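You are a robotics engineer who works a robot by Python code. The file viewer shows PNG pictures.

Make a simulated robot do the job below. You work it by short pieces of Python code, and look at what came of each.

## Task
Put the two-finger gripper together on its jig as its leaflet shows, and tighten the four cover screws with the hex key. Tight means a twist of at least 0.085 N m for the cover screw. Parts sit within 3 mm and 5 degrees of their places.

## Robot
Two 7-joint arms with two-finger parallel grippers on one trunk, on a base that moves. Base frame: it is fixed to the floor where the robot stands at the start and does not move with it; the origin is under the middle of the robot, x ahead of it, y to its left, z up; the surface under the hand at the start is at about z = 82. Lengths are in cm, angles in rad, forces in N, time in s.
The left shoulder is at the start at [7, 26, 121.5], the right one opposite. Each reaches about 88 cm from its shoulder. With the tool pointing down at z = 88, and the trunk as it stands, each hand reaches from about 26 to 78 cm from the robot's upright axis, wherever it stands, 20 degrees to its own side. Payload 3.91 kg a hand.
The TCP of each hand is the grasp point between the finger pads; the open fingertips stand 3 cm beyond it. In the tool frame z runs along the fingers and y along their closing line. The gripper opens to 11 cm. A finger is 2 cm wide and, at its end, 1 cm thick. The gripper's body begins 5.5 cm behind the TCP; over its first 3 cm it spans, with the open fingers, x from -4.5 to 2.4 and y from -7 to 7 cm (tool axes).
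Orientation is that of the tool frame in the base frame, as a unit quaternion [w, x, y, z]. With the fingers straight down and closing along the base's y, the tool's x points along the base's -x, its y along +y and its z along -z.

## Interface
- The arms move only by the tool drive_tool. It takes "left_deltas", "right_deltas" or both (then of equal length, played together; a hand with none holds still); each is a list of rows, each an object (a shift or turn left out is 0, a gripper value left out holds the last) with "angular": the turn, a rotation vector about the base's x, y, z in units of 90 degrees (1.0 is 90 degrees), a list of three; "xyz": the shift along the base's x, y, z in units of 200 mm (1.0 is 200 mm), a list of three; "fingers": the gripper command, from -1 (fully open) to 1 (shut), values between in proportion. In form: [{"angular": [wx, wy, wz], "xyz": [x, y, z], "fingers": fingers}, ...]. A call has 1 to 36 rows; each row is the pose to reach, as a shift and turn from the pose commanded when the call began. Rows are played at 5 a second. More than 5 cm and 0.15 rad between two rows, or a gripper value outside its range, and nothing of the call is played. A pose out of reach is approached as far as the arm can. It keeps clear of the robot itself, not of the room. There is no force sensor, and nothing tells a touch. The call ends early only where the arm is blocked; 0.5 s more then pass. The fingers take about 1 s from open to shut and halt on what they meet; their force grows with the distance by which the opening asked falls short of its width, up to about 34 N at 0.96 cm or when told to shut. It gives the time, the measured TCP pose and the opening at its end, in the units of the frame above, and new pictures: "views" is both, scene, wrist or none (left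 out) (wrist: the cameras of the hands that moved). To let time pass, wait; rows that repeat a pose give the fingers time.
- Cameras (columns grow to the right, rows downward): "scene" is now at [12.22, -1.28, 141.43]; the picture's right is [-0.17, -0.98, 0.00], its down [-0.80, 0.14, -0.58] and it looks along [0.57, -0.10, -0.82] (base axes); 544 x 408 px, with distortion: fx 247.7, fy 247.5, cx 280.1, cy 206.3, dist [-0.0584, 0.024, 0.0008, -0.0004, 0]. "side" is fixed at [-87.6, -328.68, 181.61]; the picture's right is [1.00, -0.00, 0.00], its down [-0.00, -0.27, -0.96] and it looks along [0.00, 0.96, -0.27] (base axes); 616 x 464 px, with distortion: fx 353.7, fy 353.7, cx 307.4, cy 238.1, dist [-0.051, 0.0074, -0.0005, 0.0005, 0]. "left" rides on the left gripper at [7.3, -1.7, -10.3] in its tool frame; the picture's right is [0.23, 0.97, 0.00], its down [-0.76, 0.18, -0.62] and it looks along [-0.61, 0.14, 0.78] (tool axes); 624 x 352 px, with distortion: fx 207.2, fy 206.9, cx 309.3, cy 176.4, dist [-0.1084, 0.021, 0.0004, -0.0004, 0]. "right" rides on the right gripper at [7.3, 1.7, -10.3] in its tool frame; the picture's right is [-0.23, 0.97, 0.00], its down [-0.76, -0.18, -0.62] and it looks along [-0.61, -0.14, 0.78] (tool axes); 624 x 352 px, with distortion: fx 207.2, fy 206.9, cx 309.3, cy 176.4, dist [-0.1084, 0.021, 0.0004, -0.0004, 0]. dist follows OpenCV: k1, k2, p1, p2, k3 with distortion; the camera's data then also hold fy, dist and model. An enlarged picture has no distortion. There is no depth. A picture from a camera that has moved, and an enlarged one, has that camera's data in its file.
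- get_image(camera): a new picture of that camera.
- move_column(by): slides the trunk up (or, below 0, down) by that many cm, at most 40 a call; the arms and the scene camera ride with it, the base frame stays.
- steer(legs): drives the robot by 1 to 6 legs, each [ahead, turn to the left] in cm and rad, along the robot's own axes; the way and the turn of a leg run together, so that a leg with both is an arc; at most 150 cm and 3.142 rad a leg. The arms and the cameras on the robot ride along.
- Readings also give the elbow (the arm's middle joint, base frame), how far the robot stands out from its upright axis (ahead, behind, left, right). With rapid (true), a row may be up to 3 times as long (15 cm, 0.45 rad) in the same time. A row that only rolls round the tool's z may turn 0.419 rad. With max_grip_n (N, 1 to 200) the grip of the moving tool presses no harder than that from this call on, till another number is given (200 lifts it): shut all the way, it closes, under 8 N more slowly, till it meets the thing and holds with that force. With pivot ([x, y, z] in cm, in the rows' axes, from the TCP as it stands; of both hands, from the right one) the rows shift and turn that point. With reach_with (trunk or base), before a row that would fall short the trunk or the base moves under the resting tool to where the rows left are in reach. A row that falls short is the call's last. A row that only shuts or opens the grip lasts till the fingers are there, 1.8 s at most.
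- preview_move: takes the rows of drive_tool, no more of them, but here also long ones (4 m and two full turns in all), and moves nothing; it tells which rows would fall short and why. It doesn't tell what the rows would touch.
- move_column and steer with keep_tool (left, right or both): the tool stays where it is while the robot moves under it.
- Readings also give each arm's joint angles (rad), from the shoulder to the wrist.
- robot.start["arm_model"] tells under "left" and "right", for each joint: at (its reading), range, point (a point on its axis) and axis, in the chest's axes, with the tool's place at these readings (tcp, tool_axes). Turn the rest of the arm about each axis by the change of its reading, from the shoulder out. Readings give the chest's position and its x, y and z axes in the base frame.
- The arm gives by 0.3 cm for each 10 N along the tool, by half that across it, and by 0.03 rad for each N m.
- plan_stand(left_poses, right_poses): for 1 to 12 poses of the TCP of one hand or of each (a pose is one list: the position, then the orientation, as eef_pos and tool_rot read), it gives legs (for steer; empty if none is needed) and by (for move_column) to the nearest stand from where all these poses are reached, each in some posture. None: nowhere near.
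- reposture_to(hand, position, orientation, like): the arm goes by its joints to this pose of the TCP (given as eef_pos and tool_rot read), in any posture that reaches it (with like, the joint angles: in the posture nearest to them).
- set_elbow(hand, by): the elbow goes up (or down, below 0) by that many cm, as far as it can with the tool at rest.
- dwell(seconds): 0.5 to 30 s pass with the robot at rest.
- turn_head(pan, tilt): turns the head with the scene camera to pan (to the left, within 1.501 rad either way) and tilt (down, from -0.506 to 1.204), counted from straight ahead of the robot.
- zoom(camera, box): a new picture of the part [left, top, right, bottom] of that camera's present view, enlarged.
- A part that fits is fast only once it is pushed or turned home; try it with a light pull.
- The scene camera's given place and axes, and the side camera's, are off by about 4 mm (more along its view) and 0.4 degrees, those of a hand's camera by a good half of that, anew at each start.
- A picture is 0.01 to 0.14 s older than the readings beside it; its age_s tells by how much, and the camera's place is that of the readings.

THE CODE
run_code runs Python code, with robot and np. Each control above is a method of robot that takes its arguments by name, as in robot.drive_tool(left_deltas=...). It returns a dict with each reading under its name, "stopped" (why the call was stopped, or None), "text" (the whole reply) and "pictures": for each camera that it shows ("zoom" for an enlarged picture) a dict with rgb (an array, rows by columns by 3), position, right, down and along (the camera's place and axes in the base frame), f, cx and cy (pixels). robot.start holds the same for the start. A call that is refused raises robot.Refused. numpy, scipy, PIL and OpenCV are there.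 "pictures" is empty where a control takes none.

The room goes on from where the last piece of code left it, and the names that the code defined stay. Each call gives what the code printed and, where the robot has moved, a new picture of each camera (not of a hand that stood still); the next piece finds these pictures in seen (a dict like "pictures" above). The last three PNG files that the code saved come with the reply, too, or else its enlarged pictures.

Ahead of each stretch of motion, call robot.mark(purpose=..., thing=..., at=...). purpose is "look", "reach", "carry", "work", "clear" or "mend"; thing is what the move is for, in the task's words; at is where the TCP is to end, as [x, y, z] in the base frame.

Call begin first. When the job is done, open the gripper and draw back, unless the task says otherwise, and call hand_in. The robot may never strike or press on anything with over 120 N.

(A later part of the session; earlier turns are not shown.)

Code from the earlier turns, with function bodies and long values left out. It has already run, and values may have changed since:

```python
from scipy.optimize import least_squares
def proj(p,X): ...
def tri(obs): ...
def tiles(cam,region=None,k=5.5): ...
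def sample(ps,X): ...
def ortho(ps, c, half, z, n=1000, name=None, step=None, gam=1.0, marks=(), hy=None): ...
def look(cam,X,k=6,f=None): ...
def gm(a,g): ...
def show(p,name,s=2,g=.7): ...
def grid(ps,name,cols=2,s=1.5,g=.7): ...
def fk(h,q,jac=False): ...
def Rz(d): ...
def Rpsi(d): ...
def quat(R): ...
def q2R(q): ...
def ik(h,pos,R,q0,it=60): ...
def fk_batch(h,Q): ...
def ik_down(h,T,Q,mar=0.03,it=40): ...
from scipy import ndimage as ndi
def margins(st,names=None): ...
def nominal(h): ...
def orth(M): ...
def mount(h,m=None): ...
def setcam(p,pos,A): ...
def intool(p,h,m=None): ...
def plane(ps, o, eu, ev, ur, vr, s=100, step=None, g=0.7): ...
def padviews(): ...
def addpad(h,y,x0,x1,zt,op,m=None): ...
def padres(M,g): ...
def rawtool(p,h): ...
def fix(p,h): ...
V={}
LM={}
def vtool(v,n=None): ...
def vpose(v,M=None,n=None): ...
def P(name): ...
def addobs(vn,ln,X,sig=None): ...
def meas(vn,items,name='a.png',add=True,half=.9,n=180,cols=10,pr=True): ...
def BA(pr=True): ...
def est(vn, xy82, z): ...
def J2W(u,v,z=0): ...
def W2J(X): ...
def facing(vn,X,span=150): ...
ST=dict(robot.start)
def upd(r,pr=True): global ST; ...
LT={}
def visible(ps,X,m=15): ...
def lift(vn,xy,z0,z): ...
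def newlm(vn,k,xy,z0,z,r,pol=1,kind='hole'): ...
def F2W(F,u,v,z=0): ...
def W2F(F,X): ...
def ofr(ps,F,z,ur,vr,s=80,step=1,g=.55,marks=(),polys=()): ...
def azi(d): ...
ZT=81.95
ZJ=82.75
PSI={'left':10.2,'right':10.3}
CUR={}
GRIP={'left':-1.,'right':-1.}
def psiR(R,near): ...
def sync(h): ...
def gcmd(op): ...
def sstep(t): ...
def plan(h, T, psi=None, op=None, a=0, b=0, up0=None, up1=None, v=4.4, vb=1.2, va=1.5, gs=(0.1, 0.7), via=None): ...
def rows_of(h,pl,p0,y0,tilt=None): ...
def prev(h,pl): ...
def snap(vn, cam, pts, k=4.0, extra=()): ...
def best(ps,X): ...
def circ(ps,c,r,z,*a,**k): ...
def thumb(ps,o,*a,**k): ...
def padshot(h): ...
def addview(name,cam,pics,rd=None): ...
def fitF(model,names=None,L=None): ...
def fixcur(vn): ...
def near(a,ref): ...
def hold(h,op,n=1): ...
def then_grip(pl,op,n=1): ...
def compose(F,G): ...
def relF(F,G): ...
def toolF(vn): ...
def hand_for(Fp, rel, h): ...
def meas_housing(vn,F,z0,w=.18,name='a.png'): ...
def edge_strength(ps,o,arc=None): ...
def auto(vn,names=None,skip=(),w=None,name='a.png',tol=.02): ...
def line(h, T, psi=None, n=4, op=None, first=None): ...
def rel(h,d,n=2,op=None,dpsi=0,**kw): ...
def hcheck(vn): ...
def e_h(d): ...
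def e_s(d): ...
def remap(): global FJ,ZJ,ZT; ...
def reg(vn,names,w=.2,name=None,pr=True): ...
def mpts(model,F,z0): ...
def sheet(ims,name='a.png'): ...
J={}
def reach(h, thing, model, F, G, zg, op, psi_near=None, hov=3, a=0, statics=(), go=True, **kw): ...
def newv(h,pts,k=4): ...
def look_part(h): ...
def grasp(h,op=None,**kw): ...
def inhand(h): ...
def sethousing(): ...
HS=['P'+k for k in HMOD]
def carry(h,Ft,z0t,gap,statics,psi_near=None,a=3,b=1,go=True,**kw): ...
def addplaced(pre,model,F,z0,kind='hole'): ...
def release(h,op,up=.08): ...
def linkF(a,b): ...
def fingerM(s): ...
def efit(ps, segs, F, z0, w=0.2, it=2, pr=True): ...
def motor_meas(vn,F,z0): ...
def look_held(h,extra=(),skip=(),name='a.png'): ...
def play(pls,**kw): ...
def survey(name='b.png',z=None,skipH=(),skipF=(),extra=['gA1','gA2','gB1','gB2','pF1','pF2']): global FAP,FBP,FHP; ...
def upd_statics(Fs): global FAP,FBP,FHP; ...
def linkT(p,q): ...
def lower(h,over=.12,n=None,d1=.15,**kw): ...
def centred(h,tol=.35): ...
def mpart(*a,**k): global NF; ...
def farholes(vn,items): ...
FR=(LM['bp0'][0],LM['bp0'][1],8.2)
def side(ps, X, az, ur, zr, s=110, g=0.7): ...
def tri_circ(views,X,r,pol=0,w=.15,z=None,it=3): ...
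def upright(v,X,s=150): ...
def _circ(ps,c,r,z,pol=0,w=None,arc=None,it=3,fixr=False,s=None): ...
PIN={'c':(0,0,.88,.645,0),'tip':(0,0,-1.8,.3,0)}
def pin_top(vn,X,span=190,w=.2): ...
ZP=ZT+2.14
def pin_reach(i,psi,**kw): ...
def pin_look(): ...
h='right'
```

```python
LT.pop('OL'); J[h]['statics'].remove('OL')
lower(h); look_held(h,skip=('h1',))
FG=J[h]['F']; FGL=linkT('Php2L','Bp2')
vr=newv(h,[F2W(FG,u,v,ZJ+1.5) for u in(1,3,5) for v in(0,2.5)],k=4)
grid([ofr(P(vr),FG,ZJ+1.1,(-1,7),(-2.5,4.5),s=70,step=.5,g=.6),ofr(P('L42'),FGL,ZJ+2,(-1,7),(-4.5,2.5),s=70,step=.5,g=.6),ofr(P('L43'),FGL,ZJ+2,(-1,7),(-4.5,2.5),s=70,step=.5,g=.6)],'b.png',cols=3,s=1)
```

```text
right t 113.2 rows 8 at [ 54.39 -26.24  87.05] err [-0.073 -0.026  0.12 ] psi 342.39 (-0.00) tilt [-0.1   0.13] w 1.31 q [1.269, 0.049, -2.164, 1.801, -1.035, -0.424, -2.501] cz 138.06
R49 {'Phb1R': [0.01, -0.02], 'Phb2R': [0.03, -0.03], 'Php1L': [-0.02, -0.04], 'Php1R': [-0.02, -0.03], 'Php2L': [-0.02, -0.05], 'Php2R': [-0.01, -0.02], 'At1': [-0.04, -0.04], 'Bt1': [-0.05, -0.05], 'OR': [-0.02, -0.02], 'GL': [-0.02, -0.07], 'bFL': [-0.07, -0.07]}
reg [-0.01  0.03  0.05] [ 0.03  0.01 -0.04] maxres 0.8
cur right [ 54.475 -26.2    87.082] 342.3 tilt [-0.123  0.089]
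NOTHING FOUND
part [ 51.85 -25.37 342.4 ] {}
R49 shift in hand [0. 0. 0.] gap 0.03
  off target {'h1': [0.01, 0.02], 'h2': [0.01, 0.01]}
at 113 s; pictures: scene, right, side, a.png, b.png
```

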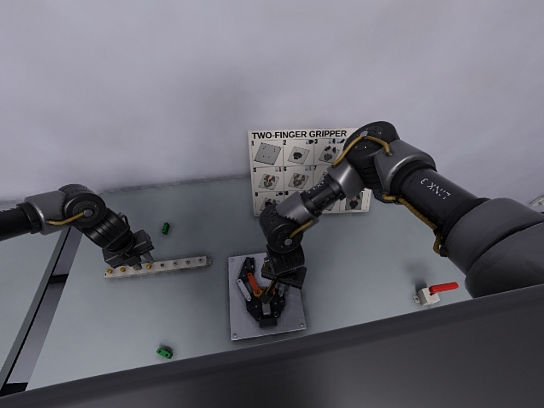

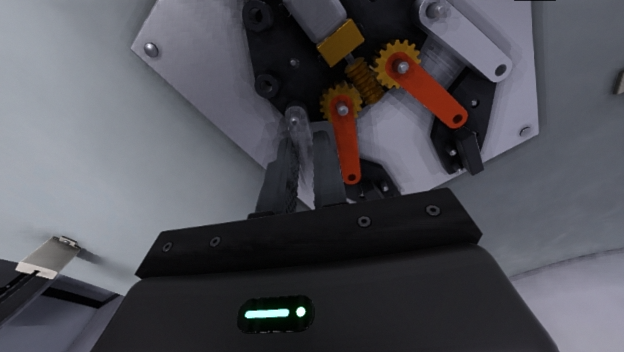

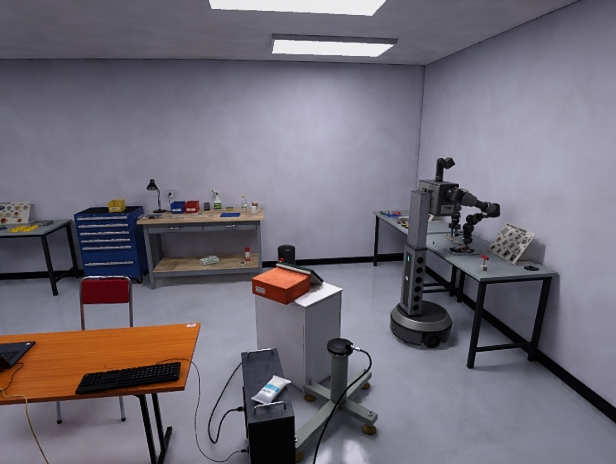

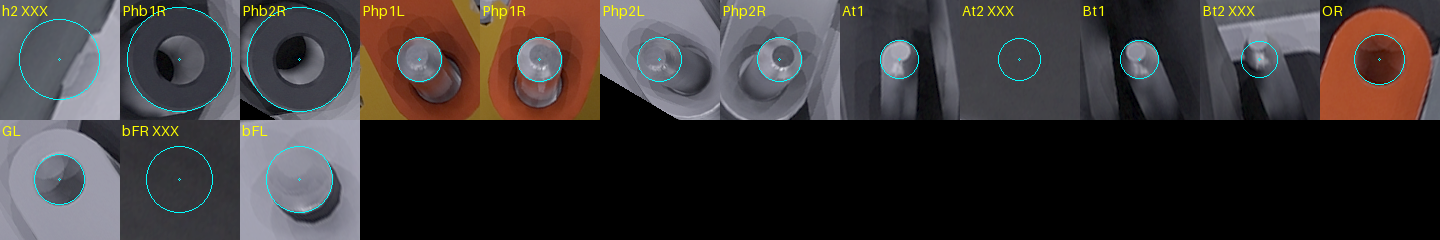

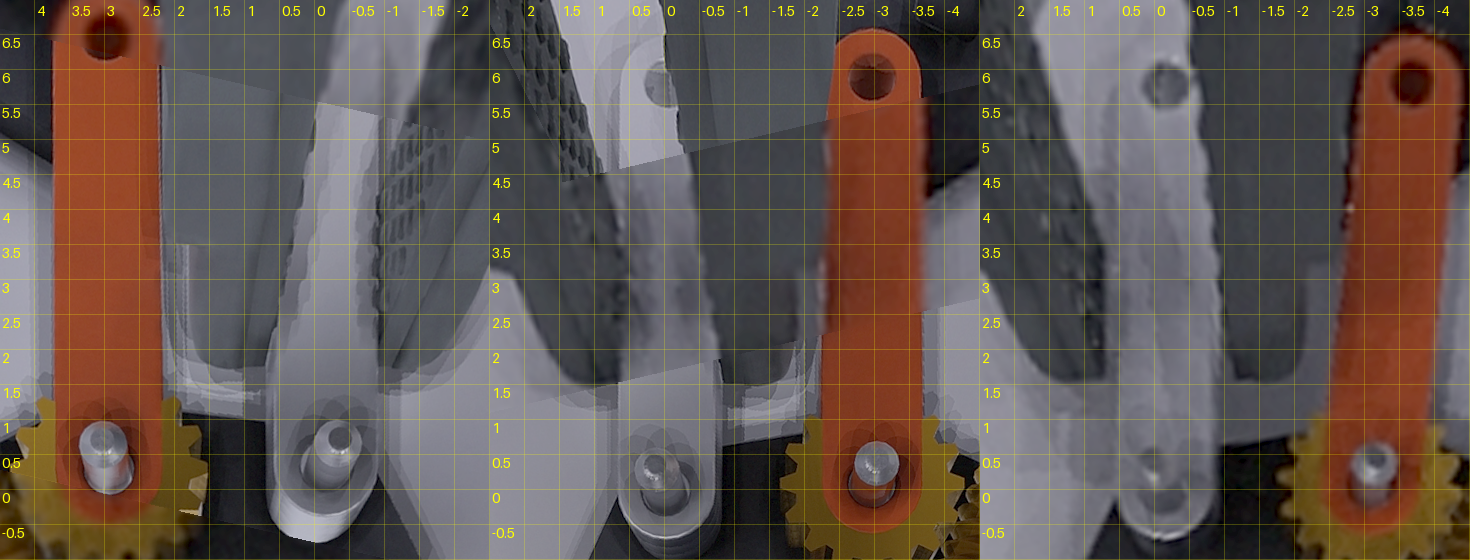

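```python
robot.mark(purpose='clear',thing='plain link',at=[62,-48,100])
pl=np.r_[hold(h,0,1),hold(h,1.7,1)]; pl[:,2]+=.08
play({h:pl},max_grip_n=4)
vr=newv(h,[LM[k] for k in J[h]['statics']],k=4); reg(vr,J[h]['statics']); fixcur(vr)
pl=plan(h,[66,-52,99],290,a=3,up0=4,va=1.2); print(len(pl),prev(h,pl)); play({h:pl},max_grip_n=200)
vs,Fs=survey(skipF=('p1','p2')); upd_statics(Fs)
LM['OLg']=F2W(FJ,4.65,3.8,ZJ+2)
farholes(vs,{'OR':'Ap1','OL':'OLg','GL':'Bp2','GR':'Ap2'}); print('OL off',(LM['OL']-LM['Bp1'])[:2])
```

```text
right t 114.6 rows 2 at [ 54.35 -26.15  86.94] err [-0.125  0.05  -0.222] psi 342.39 (0.09) tilt [-0.11  0.02] w 1.7 q [1.265, 0.047, -2.164, 1.798, -1.035, -0.426, -2.501] cz 138.05
R51 {'Phb1R': [-0.03, -0.05], 'Phb2R': [-0.04, -0.06], 'Php1L': [-0.07, -0.03], 'Php1R': [-0.04, -0.03], 'Php2L': [-0.08, -0.03], 'Php2R': [-0.03, -0.04], 'At1': [-0.02, -0.05], 'Bt1': [-0.04, -0.04], 'GL': [-0.05, -0.04], 'bFL': [-0.06, -0.02]}
reg [ 0.04  0.04 -0.01] [ 0.03 -0.   -0.06] maxres 2.1
cur right [ 54.474 -26.155  86.951] 342.34 tilt [-0.148 -0.002]
12 every row is in reach
right t 117.6 rows 12 at [ 65.99 -51.98  99.09] err [-0.01  0.02  0.09] psi 290.52 (0.52) tilt [-0.12  0.22] w 1.7 q [1.609, 0.852, -2.154, 2.061, -1.059, -0.222, -2.178] cz 138.0
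S52 {'bFL': [0.02, 0.01], 'bNL': [-0.0, 0.02], 'bNR': [0.01, -0.04], 'pF1': [0.01, 0.01], 'pF2': [0.01, 0.01]}
reg [ 0.    0.   -0.02] [ 0.    0.   -0.01] maxres 0.9
housing 7 moved {'hb1L': [-0.0, 0.01], 'hb1R': [0.0, 0.02], 'hb2L': [0.0, -0.0], 'hb2R': [0.01, 0.01], 'hp1L': [-0.02, 0.02], 'hp1R': [-0.0, 0.02], 'hp2L': [0.01, 0.04]}
A 3 moved {'d1': [0.02, 0.04], 't1': [0.01, 0.0], 't2': [0.01, -0.0]}
B 2 moved {'d1': [-0.01, -0.02], 't2': [-0.0, 0.01]}
OR off [ 0.   -0.12] [0.346 0.019]
OL off [-0.08  0.07] [0.351 0.003]
GL off [-0.09 -0.08] [0.344 0.004]
GR off [-0.    0.02] [0.346 0.005]
OL off [ 0.238 -0.554]
at 118 s; pictures: scene, right, side, b.png
```

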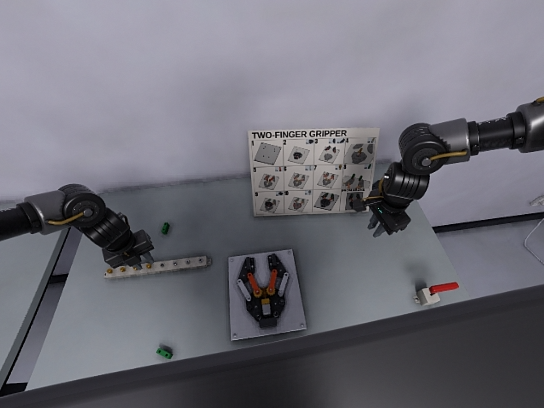

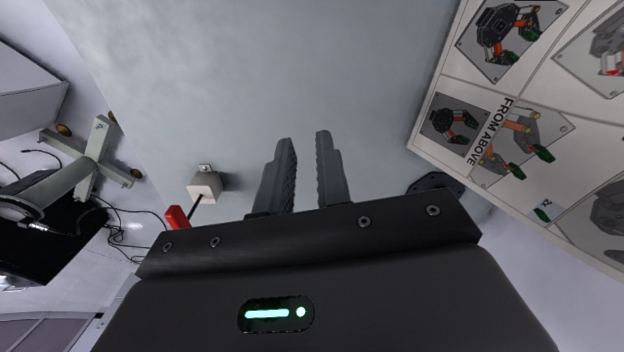

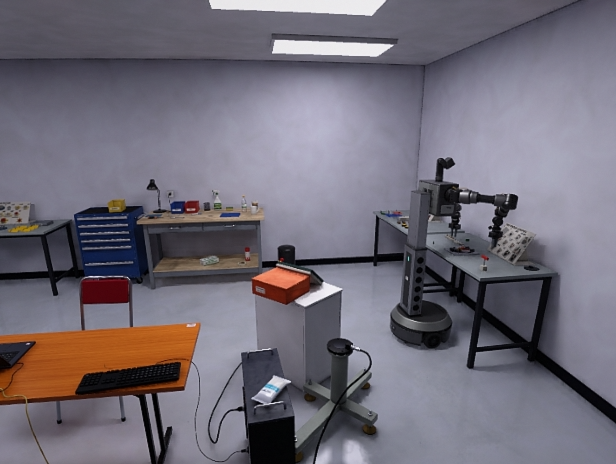

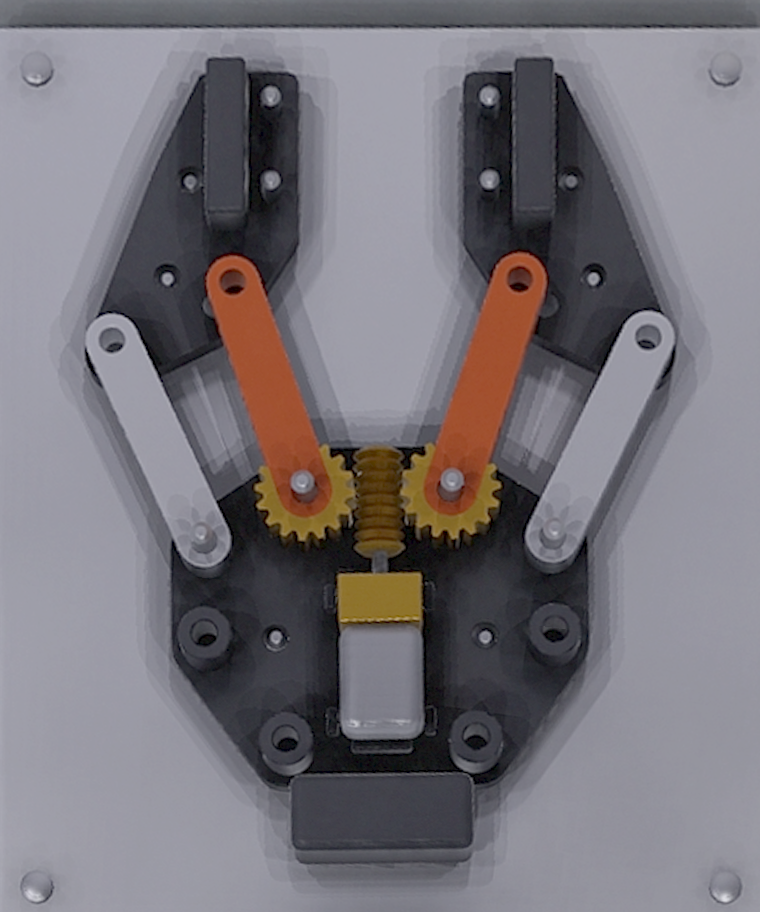

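```python
LM['ORg']=F2W(FJ,4.68,-3.68,ZJ+2); farholes(vs,{'OR':'ORg'}); print('OR off',(LM['OR']-LM['Ap1'])[:2])
h='left'
def pin_grasp():
    h='left'; j=J[h]; robot.mark(purpose='reach',thing='link pin',at=j['T'].tolist())
    play({h:then_grip(line(h,[j['F'][0],j['F'][1],ZP+3.12],n=3,first=1,op=2.4),0)})
    X=np.array([*j['F'][:2],ZP+.88]); vn=newv(h,[X]+[LM[k] for k in j['statics']]); j['vn']=vn
    reg(vn,j['statics']); fixcur(vn); o=pin_top(vn,X,span=110,w=.15); Ft,zt=toolF(vn)
    j['rel']=relF(Ft,(o[0],o[1],Ft[2])); j['dz']=zt-ZP; print('head in hand',np.round(j['rel'],2),'dz',round(j['dz'],2),o[4].round(3))
    sheet([thumb(P(vn),o,1.2,240)])
pin_look()
if J[h]['ok']: pin_grasp()
```

```text
OR off [-0.03 -0.  ] [0.347 0.002]
OR off [0.122 0.778]
L53 {'pF2': [0.01, 0.03]}
reg [-0.01 -0.03  0.  ] [-0.    0.   -0.01] maxres 0.1
cur left [59.983 15.71  89.448] -147.03 tilt [-0.25   0.019]
head [60.014 15.778 85.021  0.64   0.006] moved [0.01 0.  ]
left t 119.0 rows 5 at [59.91 15.84 87.25] err [-0.104  0.062 -0.011] psi -147.12 (-0.09) tilt [-0.14  0.08] w 1.16 q [1.173, 0.745, -1.813, 1.545, -1.045, -0.276, -0.414] cz 138.0
L54 {'pF2': [0.01, 0.02], 'rackR': [0.04, 0.06]}
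reg [-0.02 -0.    0.02] [-0.01  0.   -0.01] maxres 0.3
cur left [59.923 15.84  87.31 ] -147.08 tilt [-0.164  0.038]
head in hand [0.07 0.01 0.  ] dz 3.17 0.005
at 119 s; pictures: scene, left, side, a.png
```

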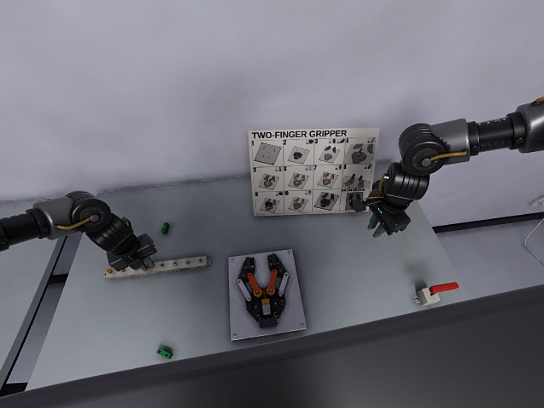

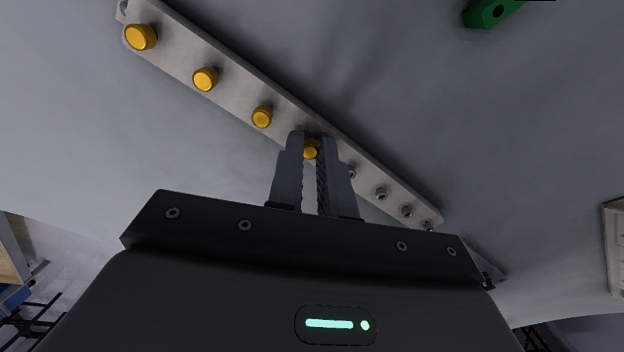

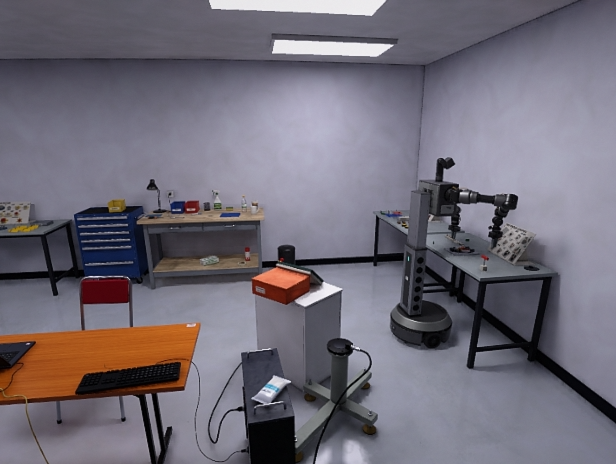

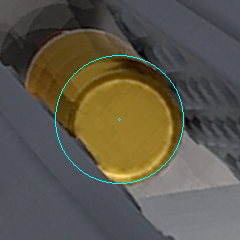

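```python
PS=HS+['At1','At2','Bt1','Bt2','OR','OL','GL','GR','bFR','bFL','bNL','bNR']
def pin_meas(vn,F,z0):
    o=pin_top(vn,np.array([F[0],F[1],z0+.88]),span=110,w=.15); Fm=(o[0],o[1],F[2])
    c=vpose(V[vn])[0]; e=Rz(azi(c-o[:3])+90)@np.array([1.,0,0])
    im=plane(P(vn),[o[0],o[1],z0],e,[0,0,-1],(-1.2,1.2),(-2.4,3.6),s=90,step=.5,g=.6)
    return Fm,[im],{}
J[h]['meas']=pin_meas
def pin_carry(tgt,gap=2.7,psi=None):
    j=J['left']; j['meas']=pin_meas; j['tgt']=tgt
    carry('left',(LM[tgt][0],LM[tgt][1],PSI['left'] if psi is None else psi),ZJ+2.0,gap,[k for k in PS if k in LT and k!=tgt],a=2.8,b=1,up0=5,up1=4,va=1.0)
pin_carry('GR')
vn=J[h]['vn']; X=np.array([*J[h]['F'][:2],CUR[h][2]-J[h]['dz']])
grid([look('side',X,k=24),look('scene',X,k=16)],'c.png',s=1.2)
```

```text
16 rows; every row is in reach top 94.4
left t 122.7 rows 16 at [ 57.56 -27.19  90.91] err [ 0.115 -0.134  0.04 ] psi -147.01 (0.07) tilt [-0.25  0.04] w 1.16 q [1.271, -0.258, -1.977, 1.429, -1.206, -0.239, 0.529] cz 138.0
L55 {'Phb1L': [-0.03, -0.02], 'Phb1R': [0.01, -0.05], 'Phb2L': [0.01, -0.04], 'Phb2R': [0.01, -0.05], 'Php1L': [0.02, -0.04], 'Php1R': [-0.01, -0.05], 'Php2R': [-0.0, -0.05], 'At1': [0.01, -0.08], 'At2': [0.01, -0.08], 'OR': [0.01, -0.07], 'OL': [0.02, -0.05], 'GL': [0.02, -0.05], 'bFR': [0.03, -0.09], 'bNL': [-0.01, 0.0]}
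reg [-0.01  0.06 -0.02] [-0.02 -0.    0.1 ] maxres 1.6
cur left [ 57.579 -27.106  90.947] -147.03 tilt [-0.194 -0.031]
L55 shift in hand [ 0.02 -0.01  0.  ] gap 2.78
  off target {'c': [0.11, -0.05], 'tip': [0.11, -0.05]}
at 123 s; pictures: scene, left, side, b.png, a.png, c.png
```

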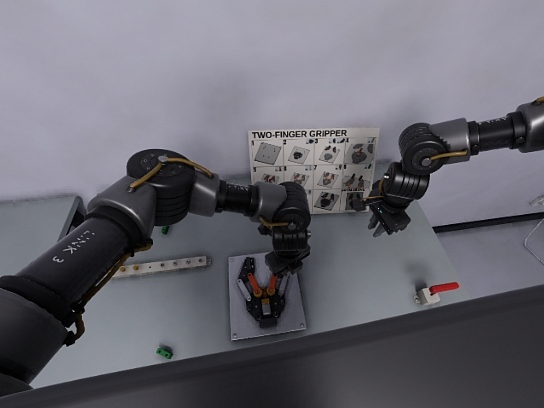

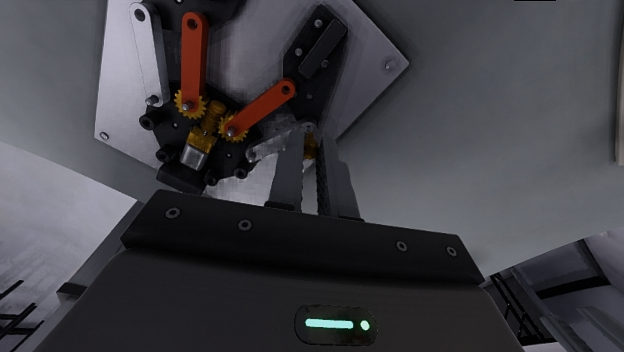

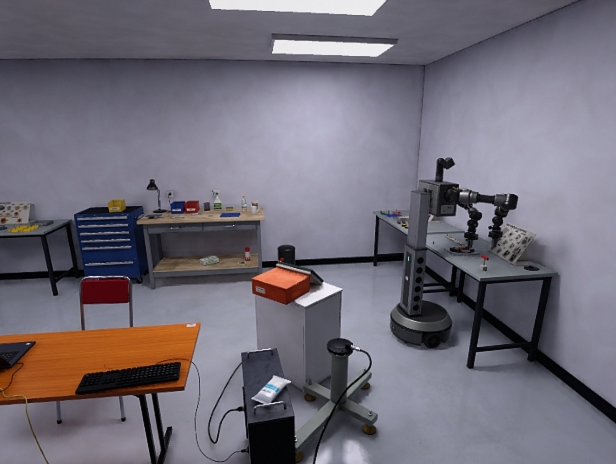

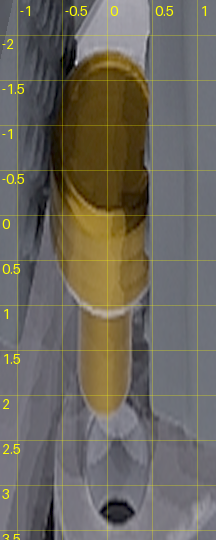

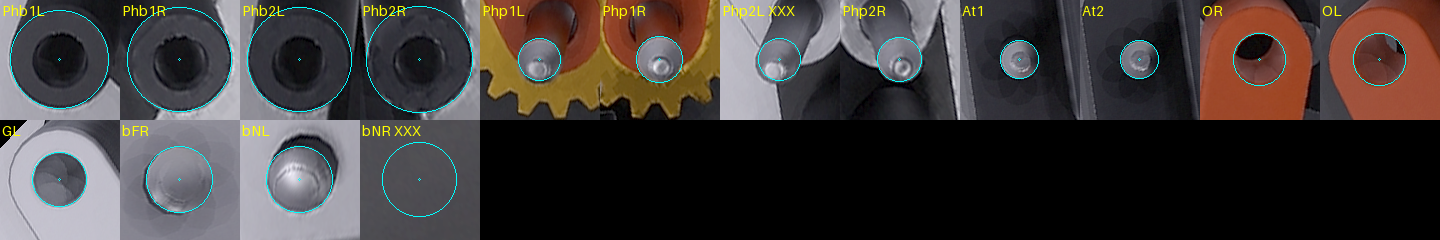

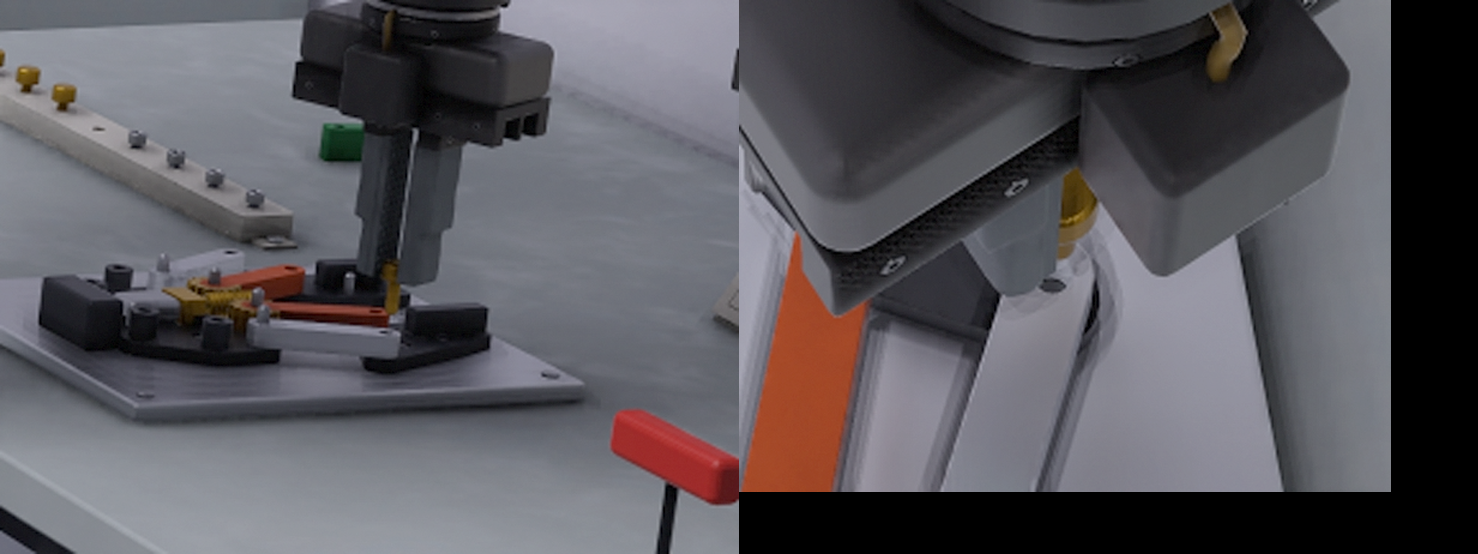

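```python
lower(h,over=.3,n=6); look_held(h)
```

```text
left t 124.3 rows 7 at [ 57.56 -27.03  88.04] err [0.093 0.028 0.17 ] psi -147.12 (-0.04) tilt [-0.14  0.08] w 1.16 q [1.216, -0.267, -2.019, 1.356, -1.159, -0.258, 0.471] cz 138.01
L56 {'Phb1L': [0.2, -0.04], 'Phb1R': [0.19, 0.05], 'Phb2L': [0.22, -0.03], 'Php1R': [0.14, 0.03], 'Php2R': [0.12, 0.04], 'At1': [0.07, 0.03], 'At2': [0.06, 0.02], 'OR': [0.09, 0.04], 'OL': [0.09, -0.03], 'GL': [0.11, -0.06], 'bFR': [0.07, 0.05]}
reg [-0.05 -0.02  0.1 ] [ 0.04  0.07 -0.05] maxres 0.9
cur left [ 57.463 -27.026  88.073] -147.07 tilt [-0.148  0.11 ]
L56 shift in hand [-0. -0.  0.] gap -0.10
  off target {'c': [-0.0, 0.04], 'tip': [-0.0, 0.04]}
at 124 s; pictures: scene, left, side, b.png, a.png
```

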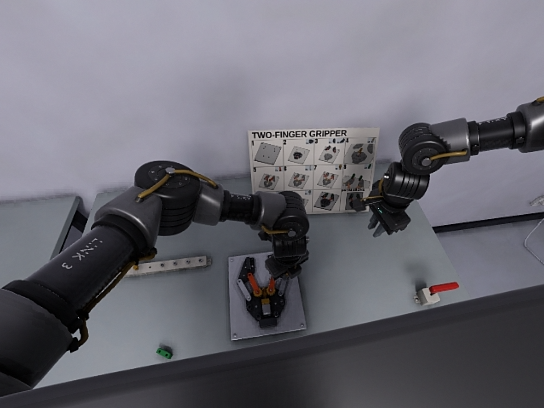

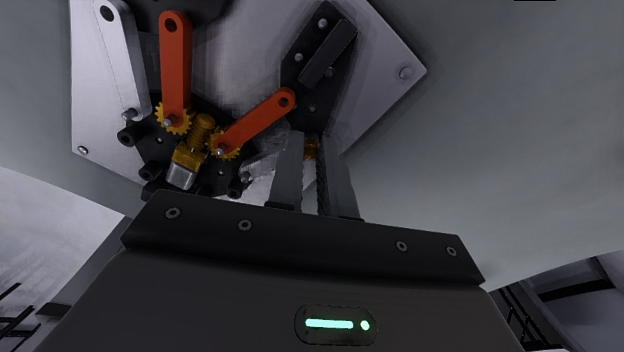

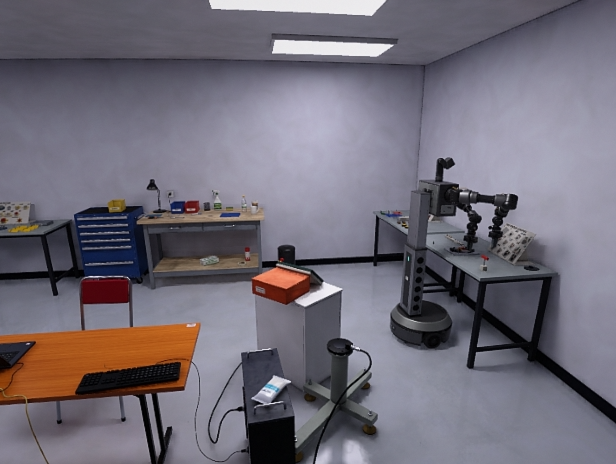

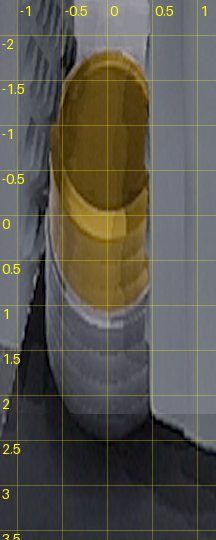

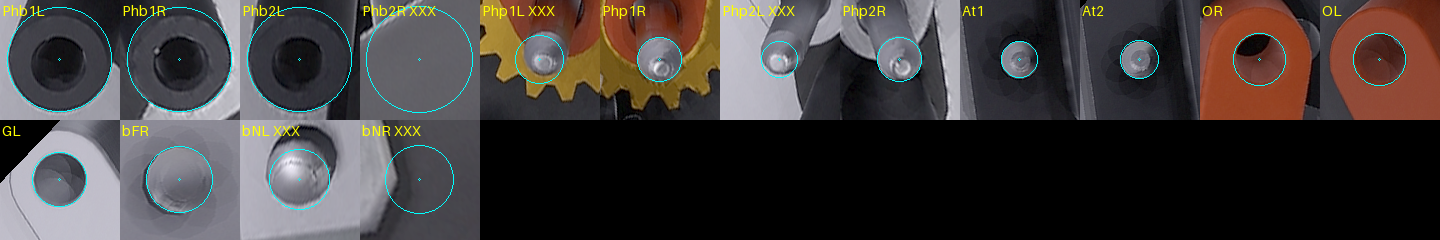

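```python
def release(h,op,up=.08,**kw):
    robot.mark(purpose='clear',thing=J[h]['thing'],at=(CUR[h]+[0,0,3]).tolist()); c=CUR[h].copy(); p=PSI[h]
    pl=hold(h,op) if up<.15 else np.r_[np.array([[*c,p,GRIP[h]]]),hold(h,op)]
    pl[:,2]+=up; play({h:pl},**kw)
    if np.linalg.norm(CUR[h]-c)<.35: CUR[h]=(c*2+CUR[h])/3; PSI[h]=p
release(h,2.3,up=.25); LT.pop('GR')
pin_reach(2,-147,a=2,up0=4,up1=3)
if J[h]['ok']:
    pin_grasp()
    if 1.05<ST['left_gripper_width']<1.35: pin_carry('OR',gap=2.5)
```

```text
left t 125.3 rows 2 at [ 57.39 -27.06  87.98] err [-0.073 -0.034 -0.343] psi -147.12 (-0.05) tilt [-0.17  0.19] w 2.25 q [1.216, -0.267, -2.019, 1.36, -1.161, -0.262, 0.475] cz 137.9
15 every row is in reach
left t 128.9 rows 15 at [59.25 19.68 89.21] err [-0.144 -0.041 -0.251] psi -147.12 (-0.12) tilt [-0.01 -0.36] w 2.85 q [1.382, 0.787, -2.122, 1.595, -0.887, -0.145, -0.382] cz 137.88
L57 {'pF1': [-0.04, 0.04], 'pF2': [-0.03, 0.04]}
reg [ 0.02 -0.02  0.02] [-0.01 -0.01 -0.01] maxres 0.1
cur left [59.307 19.672 89.31 ] -147.14 tilt [-0.148 -0.266]
head [59.409 19.744 85.021  0.64   0.005] moved [0.02 0.02]
left t 130.6 rows 5 at [59.54 19.72 87.44] err [ 0.131 -0.024  0.179] psi -147.12 (0.02) tilt [-0.11 -0.03] w 1.14 q [1.339, 0.763, -2.122, 1.536, -0.855, -0.143, -0.407] cz 137.88
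L58 {'pF1': [0.15, -0.01], 'pF2': [0.14, -0.01]}
reg [-0.1  -0.03 -0.04] [ 0.    0.03 -0.03] maxres 0.3
cur left [59.477 19.718 87.418] -147.1 tilt [-0.243  0.064]
head in hand [ 0.07 -0.02  0.  ] dz 3.28 0.004
16 rows; every row is in reach top 94.4
left t 134.7 rows 16 at [ 58.46 -23.37  90.68] err [-0.025  0.139 -0.098] psi -147.12 (-0.02) tilt [-0.11 -0.03] w 1.08 q [1.279, -0.164, -1.977, 1.492, -1.194, -0.257, 0.49] cz 137.93
L59 {'Phb1L': [-0.01, -0.0], 'Phb2L': [0.04, -0.02], 'Php1L': [0.02, 0.0], 'Php1R': [0.03, -0.0], 'Php2L': [0.01, -0.0], 'At1': [0.04, -0.0], 'At2': [0.05, -0.01], 'Bt1': [0.02, 0.01], 'Bt2': [0.02, 0.01], 'OL': [0.03, 0.0], 'GL': [0.04, -0.0], 'bFR': [0.07, -0.03], 'bNL': [0.02, 0.0]}
reg [-0.04 -0.   -0.02] [ 0.    0.02 -0.03] maxres 1.3
cur left [ 58.461 -23.408  90.663] -147.07 tilt [-0.193 -0.083]
L59 shift in hand [ 0.01 -0.01  0.  ] gap 2.38
  off target {'c': [-0.04, 0.1], 'tip': [-0.04, 0.1]}
at 135 s; pictures: scene, left, side, b.png, a.png
```

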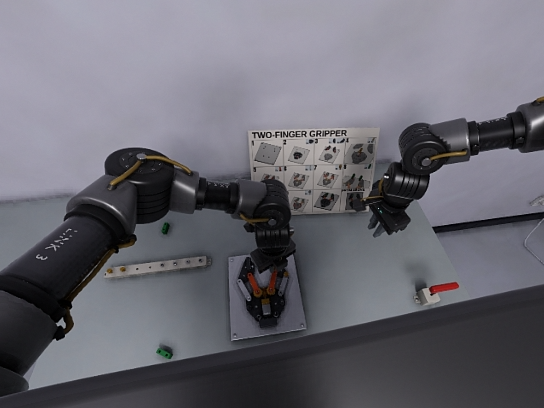

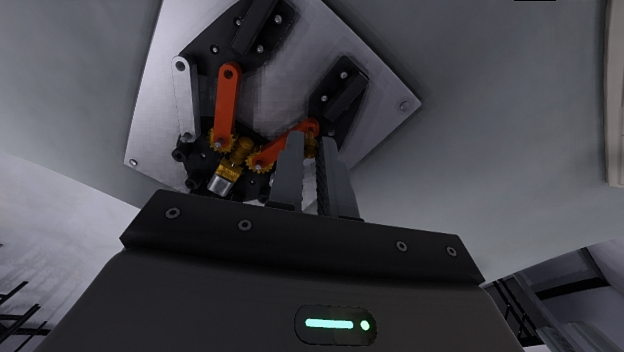

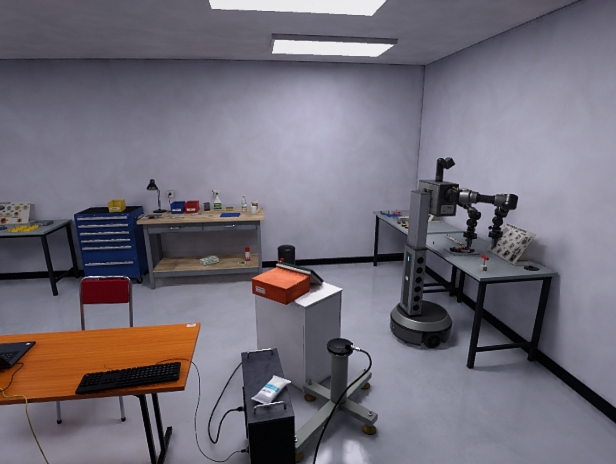

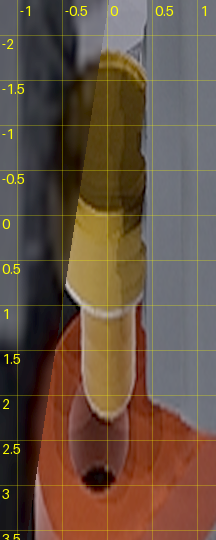

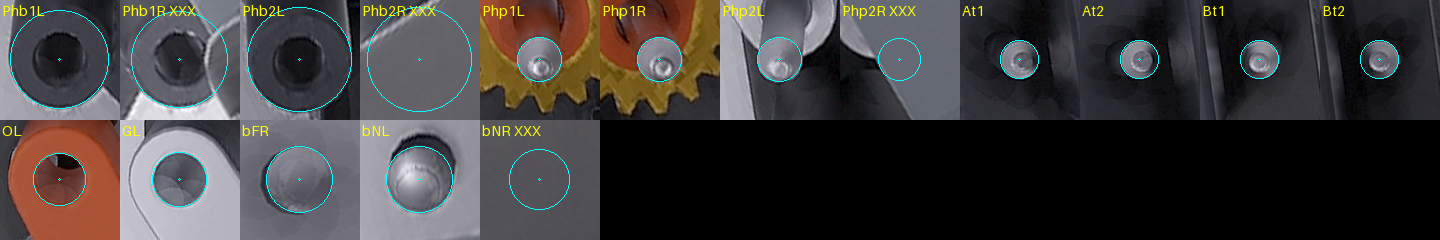

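```python
def pin_swing(hole):
    h='left'; j=J[h]; o,psi=hand_for(j['Ft'],j['rel'],h); zm=j['z0t']+j['dz']+1.0
    d=(LM[hole]-LM[j['tgt']])[:2]; c=CUR[h]; g=GRIP[h]
    rows=[[*o,c[2]-.15,psi,g]]+[[*o,z,psi,g] for z in np.linspace(c[2]-.15,zm,4)[1:]]+[[*(o+d*s),zm,psi,g] for s in(.2,.7,1.02)]
    robot.mark(purpose='mend',thing='swing the gear link back over the finger hole with its pin',at=[*(o+d),zm])
    play({h:np.array(rows)}); j['Ft']=(LM[hole][0],LM[hole][1],j['Ft'][2]); LT.pop(j['tgt']); look_held(h)
pin_swing('Ap1')
```

```text
left t 136.6 rows 7 at [ 58.38 -24.3   89.45] err [ 0.004 -0.     0.172] psi -147.12 (-0.02) tilt [-0.11 -0.03] w 1.14 q [1.264, -0.195, -2.012, 1.443, -1.159, -0.25, 0.478] cz 137.94
L60 {'Phb1L': [-0.02, 0.07], 'Phb2L': [0.03, 0.05], 'Php1L': [0.02, 0.06], 'Php1R': [0.02, 0.04], 'Php2L': [0.01, 0.06], 'Php2R': [0.03, 0.03], 'At1': [0.06, 0.03], 'At2': [0.07, 0.02], 'Bt1': [0.05, 0.04], 'OL': [0.05, 0.05], 'GL': [0.06, 0.05], 'bFR': [0.08, -0.01], 'bNL': [-0.01, 0.1]}
reg [-0.06 -0.04 -0.05] [-0.03 -0.01  0.07] maxres 1.0
cur left [ 58.336 -24.319  89.387] -147.09 tilt [-0.219 -0.004]
L60 shift in hand [-0.  0.  0.] gap 1.11
  off target {'c': [-0.04, -0.04], 'tip': [-0.04, -0.04]}
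at 137 s; pictures: scene, left, side, b.png, a.png
```

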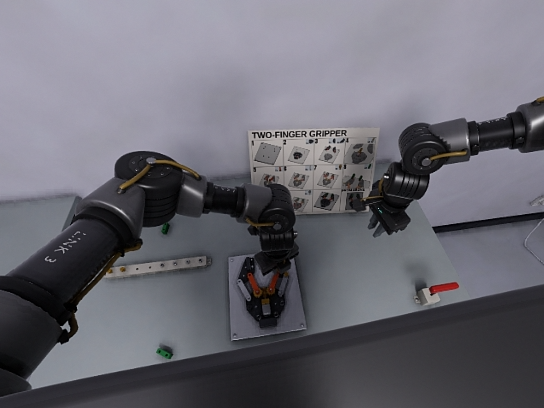

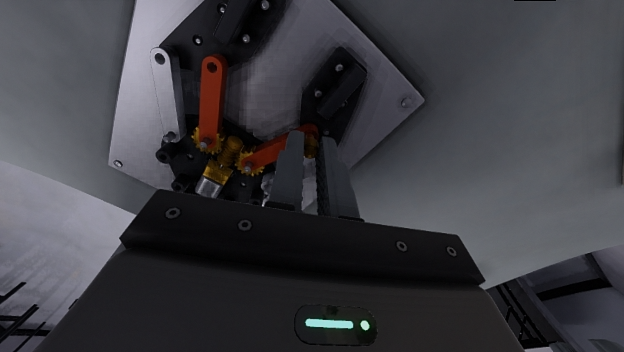

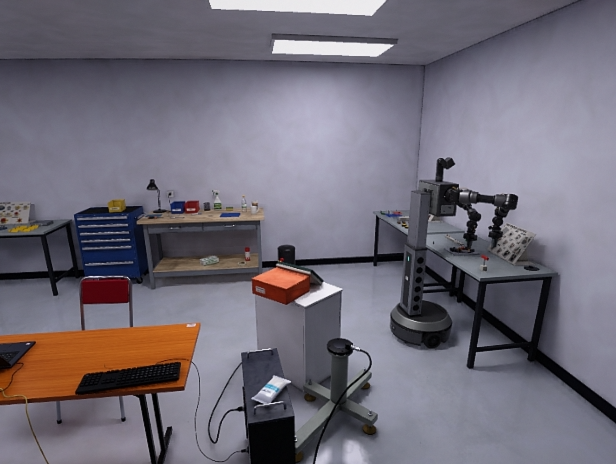

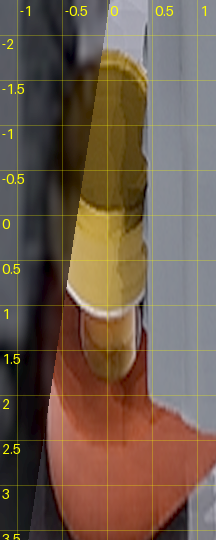

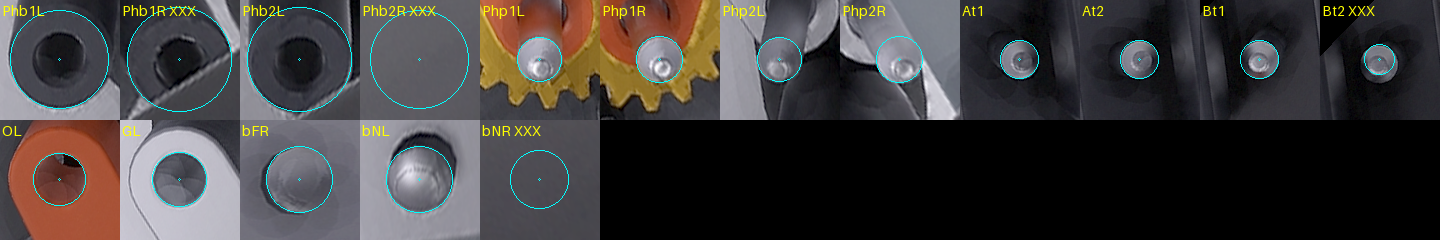

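```python
robot.mark(purpose='work',thing='press the link pin home',at=[*CUR[h][:2],ZJ+2+J[h]['dz']])
lower(h,over=.25,n=3,d1=.1); look_held(h)
```

```text
left t 137.6 rows 4 at [ 58.44 -24.2   88.15] err [0.067 0.083 0.122] psi -147.12 (-0.02) tilt [-0.11 -0.03] w 1.14 q [1.241, -0.199, -2.028, 1.407, -1.138, -0.255, 0.45] cz 137.95
L61 {'Phb1L': [0.05, 0.06], 'Php1L': [0.06, 0.06], 'Php1R': [0.04, 0.07], 'Php2L': [0.07, 0.05], 'Php2R': [0.04, 0.09], 'At1': [0.01, 0.05], 'At2': [0.01, 0.04], 'Bt1': [0.02, 0.03], 'Bt2': [0.01, 0.03], 'OL': [0.05, 0.03], 'GL': [0.07, 0.02], 'bFR': [0.0, 0.03], 'bNL': [0.11, 0.08]}
reg [-0.   -0.04  0.04] [ 0.02 -0.    0.13] maxres 1.3
cur left [ 58.398 -24.254  88.189] -147.08 tilt [-0.238 -0.026]
L61 shift in hand [0.01 0.01 0.  ] gap -0.09
  off target {'c': [0.03, 0.01], 'tip': [0.03, 0.01]}
at 138 s; pictures: scene, left, side, b.png, a.png
```

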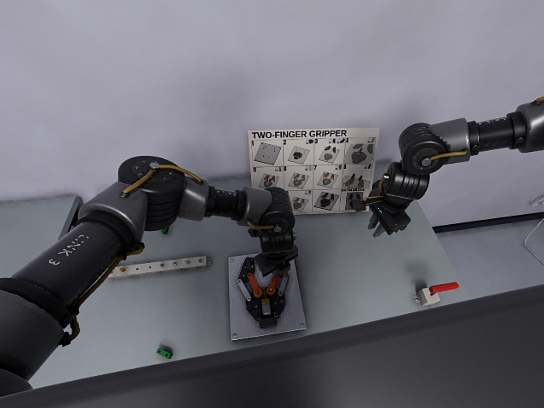

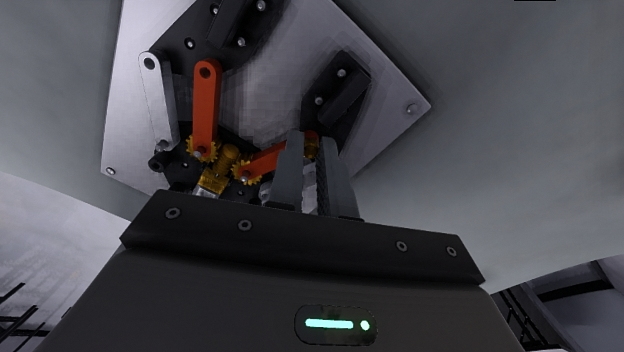

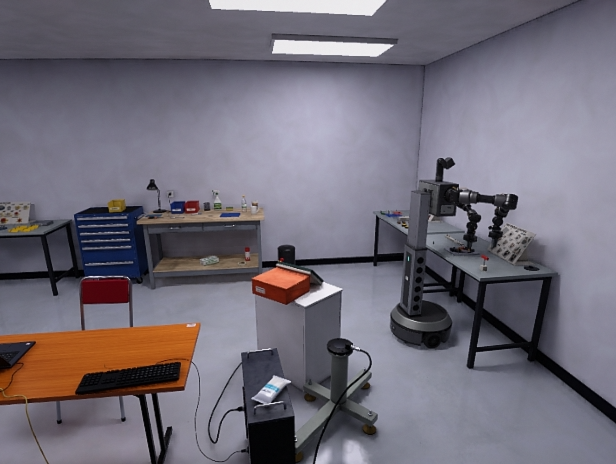

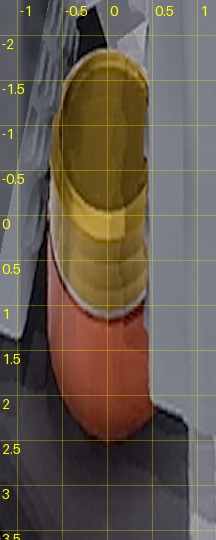

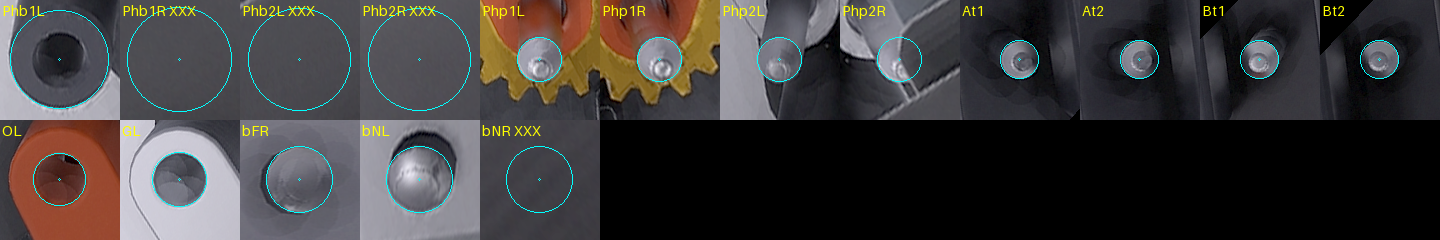

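```python
release(h,2.2,up=.2)
pin_reach(1,-197,a=2,up0=4,up1=3)
if J[h]['ok']:
    pin_grasp()
    vs,Fs=survey(skipF=('p1','p2')); upd_statics(Fs); farholes(vs,{'OL':'OL','GL':'GL'}); print('GL-Bp2',LM['GL']-LM['Bp2'])
    if 1.05<ST['left_gripper_width']<1.35: pin_carry('OL',gap=2.5)
    import os; os.remove('a.png')
```

```text
left t 138.3 rows 2 at [ 58.39 -24.1   88.28] err [-0.008  0.154 -0.109] psi -147.12 (-0.04) tilt [-0.11 -0.03] w 2.22 q [1.243, -0.195, -2.026, 1.414, -1.14, -0.257, 0.452] cz 137.94
16 every row is in reach
left t 142.7 rows 16 at [58.89 23.42 89.41] err [ 0.066 -0.261 -0.051] psi -197.02 (-0.02) tilt [-0.23  0.03] w 2.71 q [1.396, 0.834, -2.157, 1.538, -0.852, -0.096, -1.342] cz 138.12
L62 {}
cur left [58.978 23.439 89.431] -196.94 tilt [-0.084  0.015]
head [58.957 23.647 85.021  0.64   0.004] moved [ 0.13 -0.03]
left t 144.2 rows 5 at [58.87 23.76 87.32] err [-0.087  0.113  0.059] psi -197.02 (-0.08) tilt [-0.23  0.03] w 1.17 q [1.347, 0.813, -2.159, 1.477, -0.813, -0.087, -1.37] cz 138.12
L63 {}
cur left [58.93  23.732 87.314] -197.11 tilt [-0.289  0.039]
head in hand [-0.05 -0.01  0.  ] dz 3.17 0.004
S64 {'bFL': [0.01, 0.01], 'bNL': [-0.01, 0.01], 'bNR': [0.01, -0.04], 'pF1': [0.01, 0.01], 'pF2': [0.01, 0.01]}
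reg [ 0.    0.   -0.02] [ 0.    0.   -0.01] maxres 0.8
housing 8 moved {'hb1L': [0.01, 0.01], 'hb1R': [-0.01, -0.0], 'hb2L': [-0.01, -0.01], 'hb2R': [0.0, -0.01], 'hp1L': [-0.02, 0.01], 'hp1R': [-0.01, 0.0], 'hp2L': [0.02, 0.02], 'hp2R': [0.04, 0.0]}
A 2 moved {'t1': [-0.0, -0.0], 't2': [0.0, 0.0]}
B 2 moved {'d1': [0.02, -0.03], 't2': [-0.01, -0.0]}
OL off [-0.   -0.01] [0.348 0.003]
GL off [ 0. -0.] [0.344 0.003]
GL-Bp2 [-0.087 -0.072  1.2  ]
16 rows; every row is in reach top 94.3
left t 147.9 rows 16 at [ 56.99 -16.12  90.67] err [-0.24  -0.054 -0.004] psi -196.91 (0.21) tilt [-0.23  0.03] w 1.17 q [1.314, 0.021, -2.021, 1.707, -1.152, -0.312, -0.368] cz 137.86
L65 {'Phb1R': [0.06, -0.17], 'Phb2R': [0.03, -0.16], 'Php1R': [0.04, -0.15], 'Php2R': [0.05, -0.14], 'At1': [0.08, -0.15], 'At2': [0.09, -0.16], 'Bt1': [0.06, -0.12], 'Bt2': [0.07, -0.12], 'GL': [0.07, -0.12], 'bFL': [0.06, -0.11], 'bNR': [0.0, -0.2]}
reg [-0.08  0.13 -0.04] [ 0.04  0.01 -0.03] maxres 1.0
cur left [ 57.054 -15.986  90.634] -196.98 tilt [-0.255  0.086]
L65 shift in hand [ 0.01 -0.01  0.  ] gap 2.46
  off target {'c': [-0.18, 0.09], 'tip': [-0.18, 0.09]}
at 148 s; pictures: scene, left, side, b.png
```

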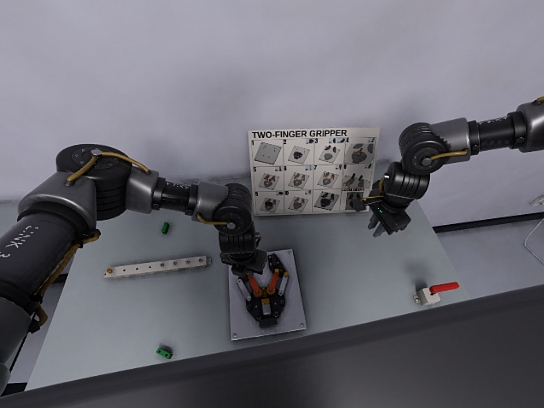

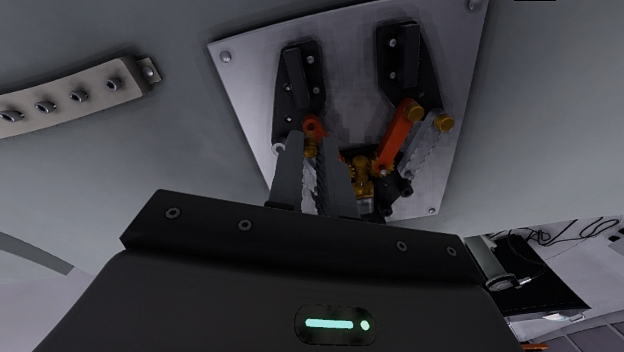

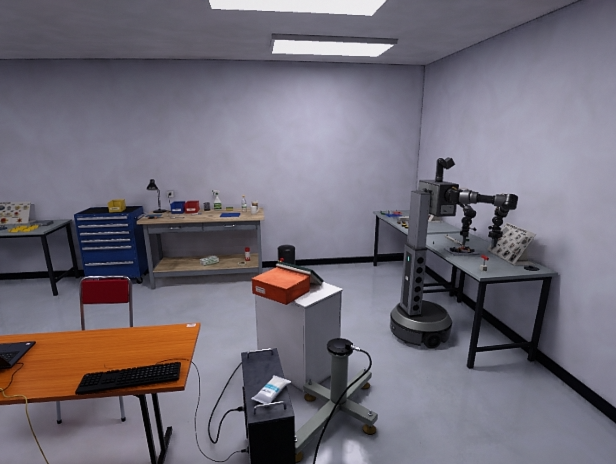

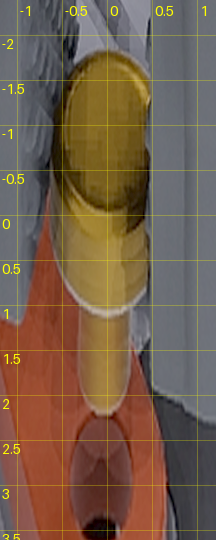

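```python
def off(h):
    j=J[h]; return float(np.linalg.norm(np.array(j['F'][:2])-np.array(j['Ft'][:2])))
def gap(h): return CUR[h][2]-J[h]['dz']-J[h]['z0t']
pin_swing('Bp1')
if off(h)<.15 and gap(h)<1.3:
    robot.mark(purpose='work',thing='press the link pin home',at=[*CUR[h][:2],ZJ+2+J[h]['dz']])
    lower(h,over=.25,n=3,d1=.1); look_held(h)
os.remove('a.png')
```

```text
left t 149.6 rows 7 at [ 57.08 -15.42  89.17] err [ 0.08   0.095 -0.004] psi -197.02 (0.09) tilt [-0.23  0.03] w 1.17 q [1.29, 0.03, -2.037, 1.677, -1.127, -0.326, -0.405] cz 137.86
L66 {'Phb1R': [0.09, 0.06], 'Phb2R': [0.09, 0.05], 'Php1R': [0.08, 0.06], 'Php2R': [0.08, 0.08], 'At1': [0.07, 0.06], 'At2': [0.06, 0.05], 'Bt1': [0.05, 0.06], 'Bt2': [0.04, 0.06], 'bFL': [0.04, 0.04], 'bNR': [0.05, 0.02]}
reg [-0.05 -0.05  0.02] [ 0.01  0.01 -0.06] maxres 1.0
cur left [ 57.049 -15.555  89.252] -197.0 tilt [-0.272  0.048]
L66 shift in hand [0. 0. 0.] gap 1.08
  off target {'c': [0.04, -0.03], 'tip': [0.04, -0.03]}
left t 150.6 rows 4 at [ 57.15 -15.52  88.16] err [0.142 0.004 0.236] psi -197.02 (0.09) tilt [-0.23  0.03] w 1.15 q [1.267, 0.026, -2.047, 1.646, -1.108, -0.333, -0.431] cz 137.87
L67 {'Phb1R': [0.05, 0.03], 'Php1R': [0.06, 0.04], 'At1': [0.06, 0.03], 'At2': [0.06, 0.02], 'Bt1': [0.04, 0.03], 'Bt2': [0.03, 0.03], 'bFL': [0.05, 0.01], 'bNR': [-0.03, -0.01]}
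reg [-0.05 -0.03  0.  ] [ 0.02 -0.01  0.  ] maxres 1.3
cur left [ 57.074 -15.538  88.114] -197.04 tilt [-0.372  0.061]
L67 shift in hand [0.01 0.01 0.  ] gap -0.06
  off target {'c': [0.05, -0.02], 'tip': [0.05, -0.02]}
at 151 s; pictures: scene, left, side, b.png
```

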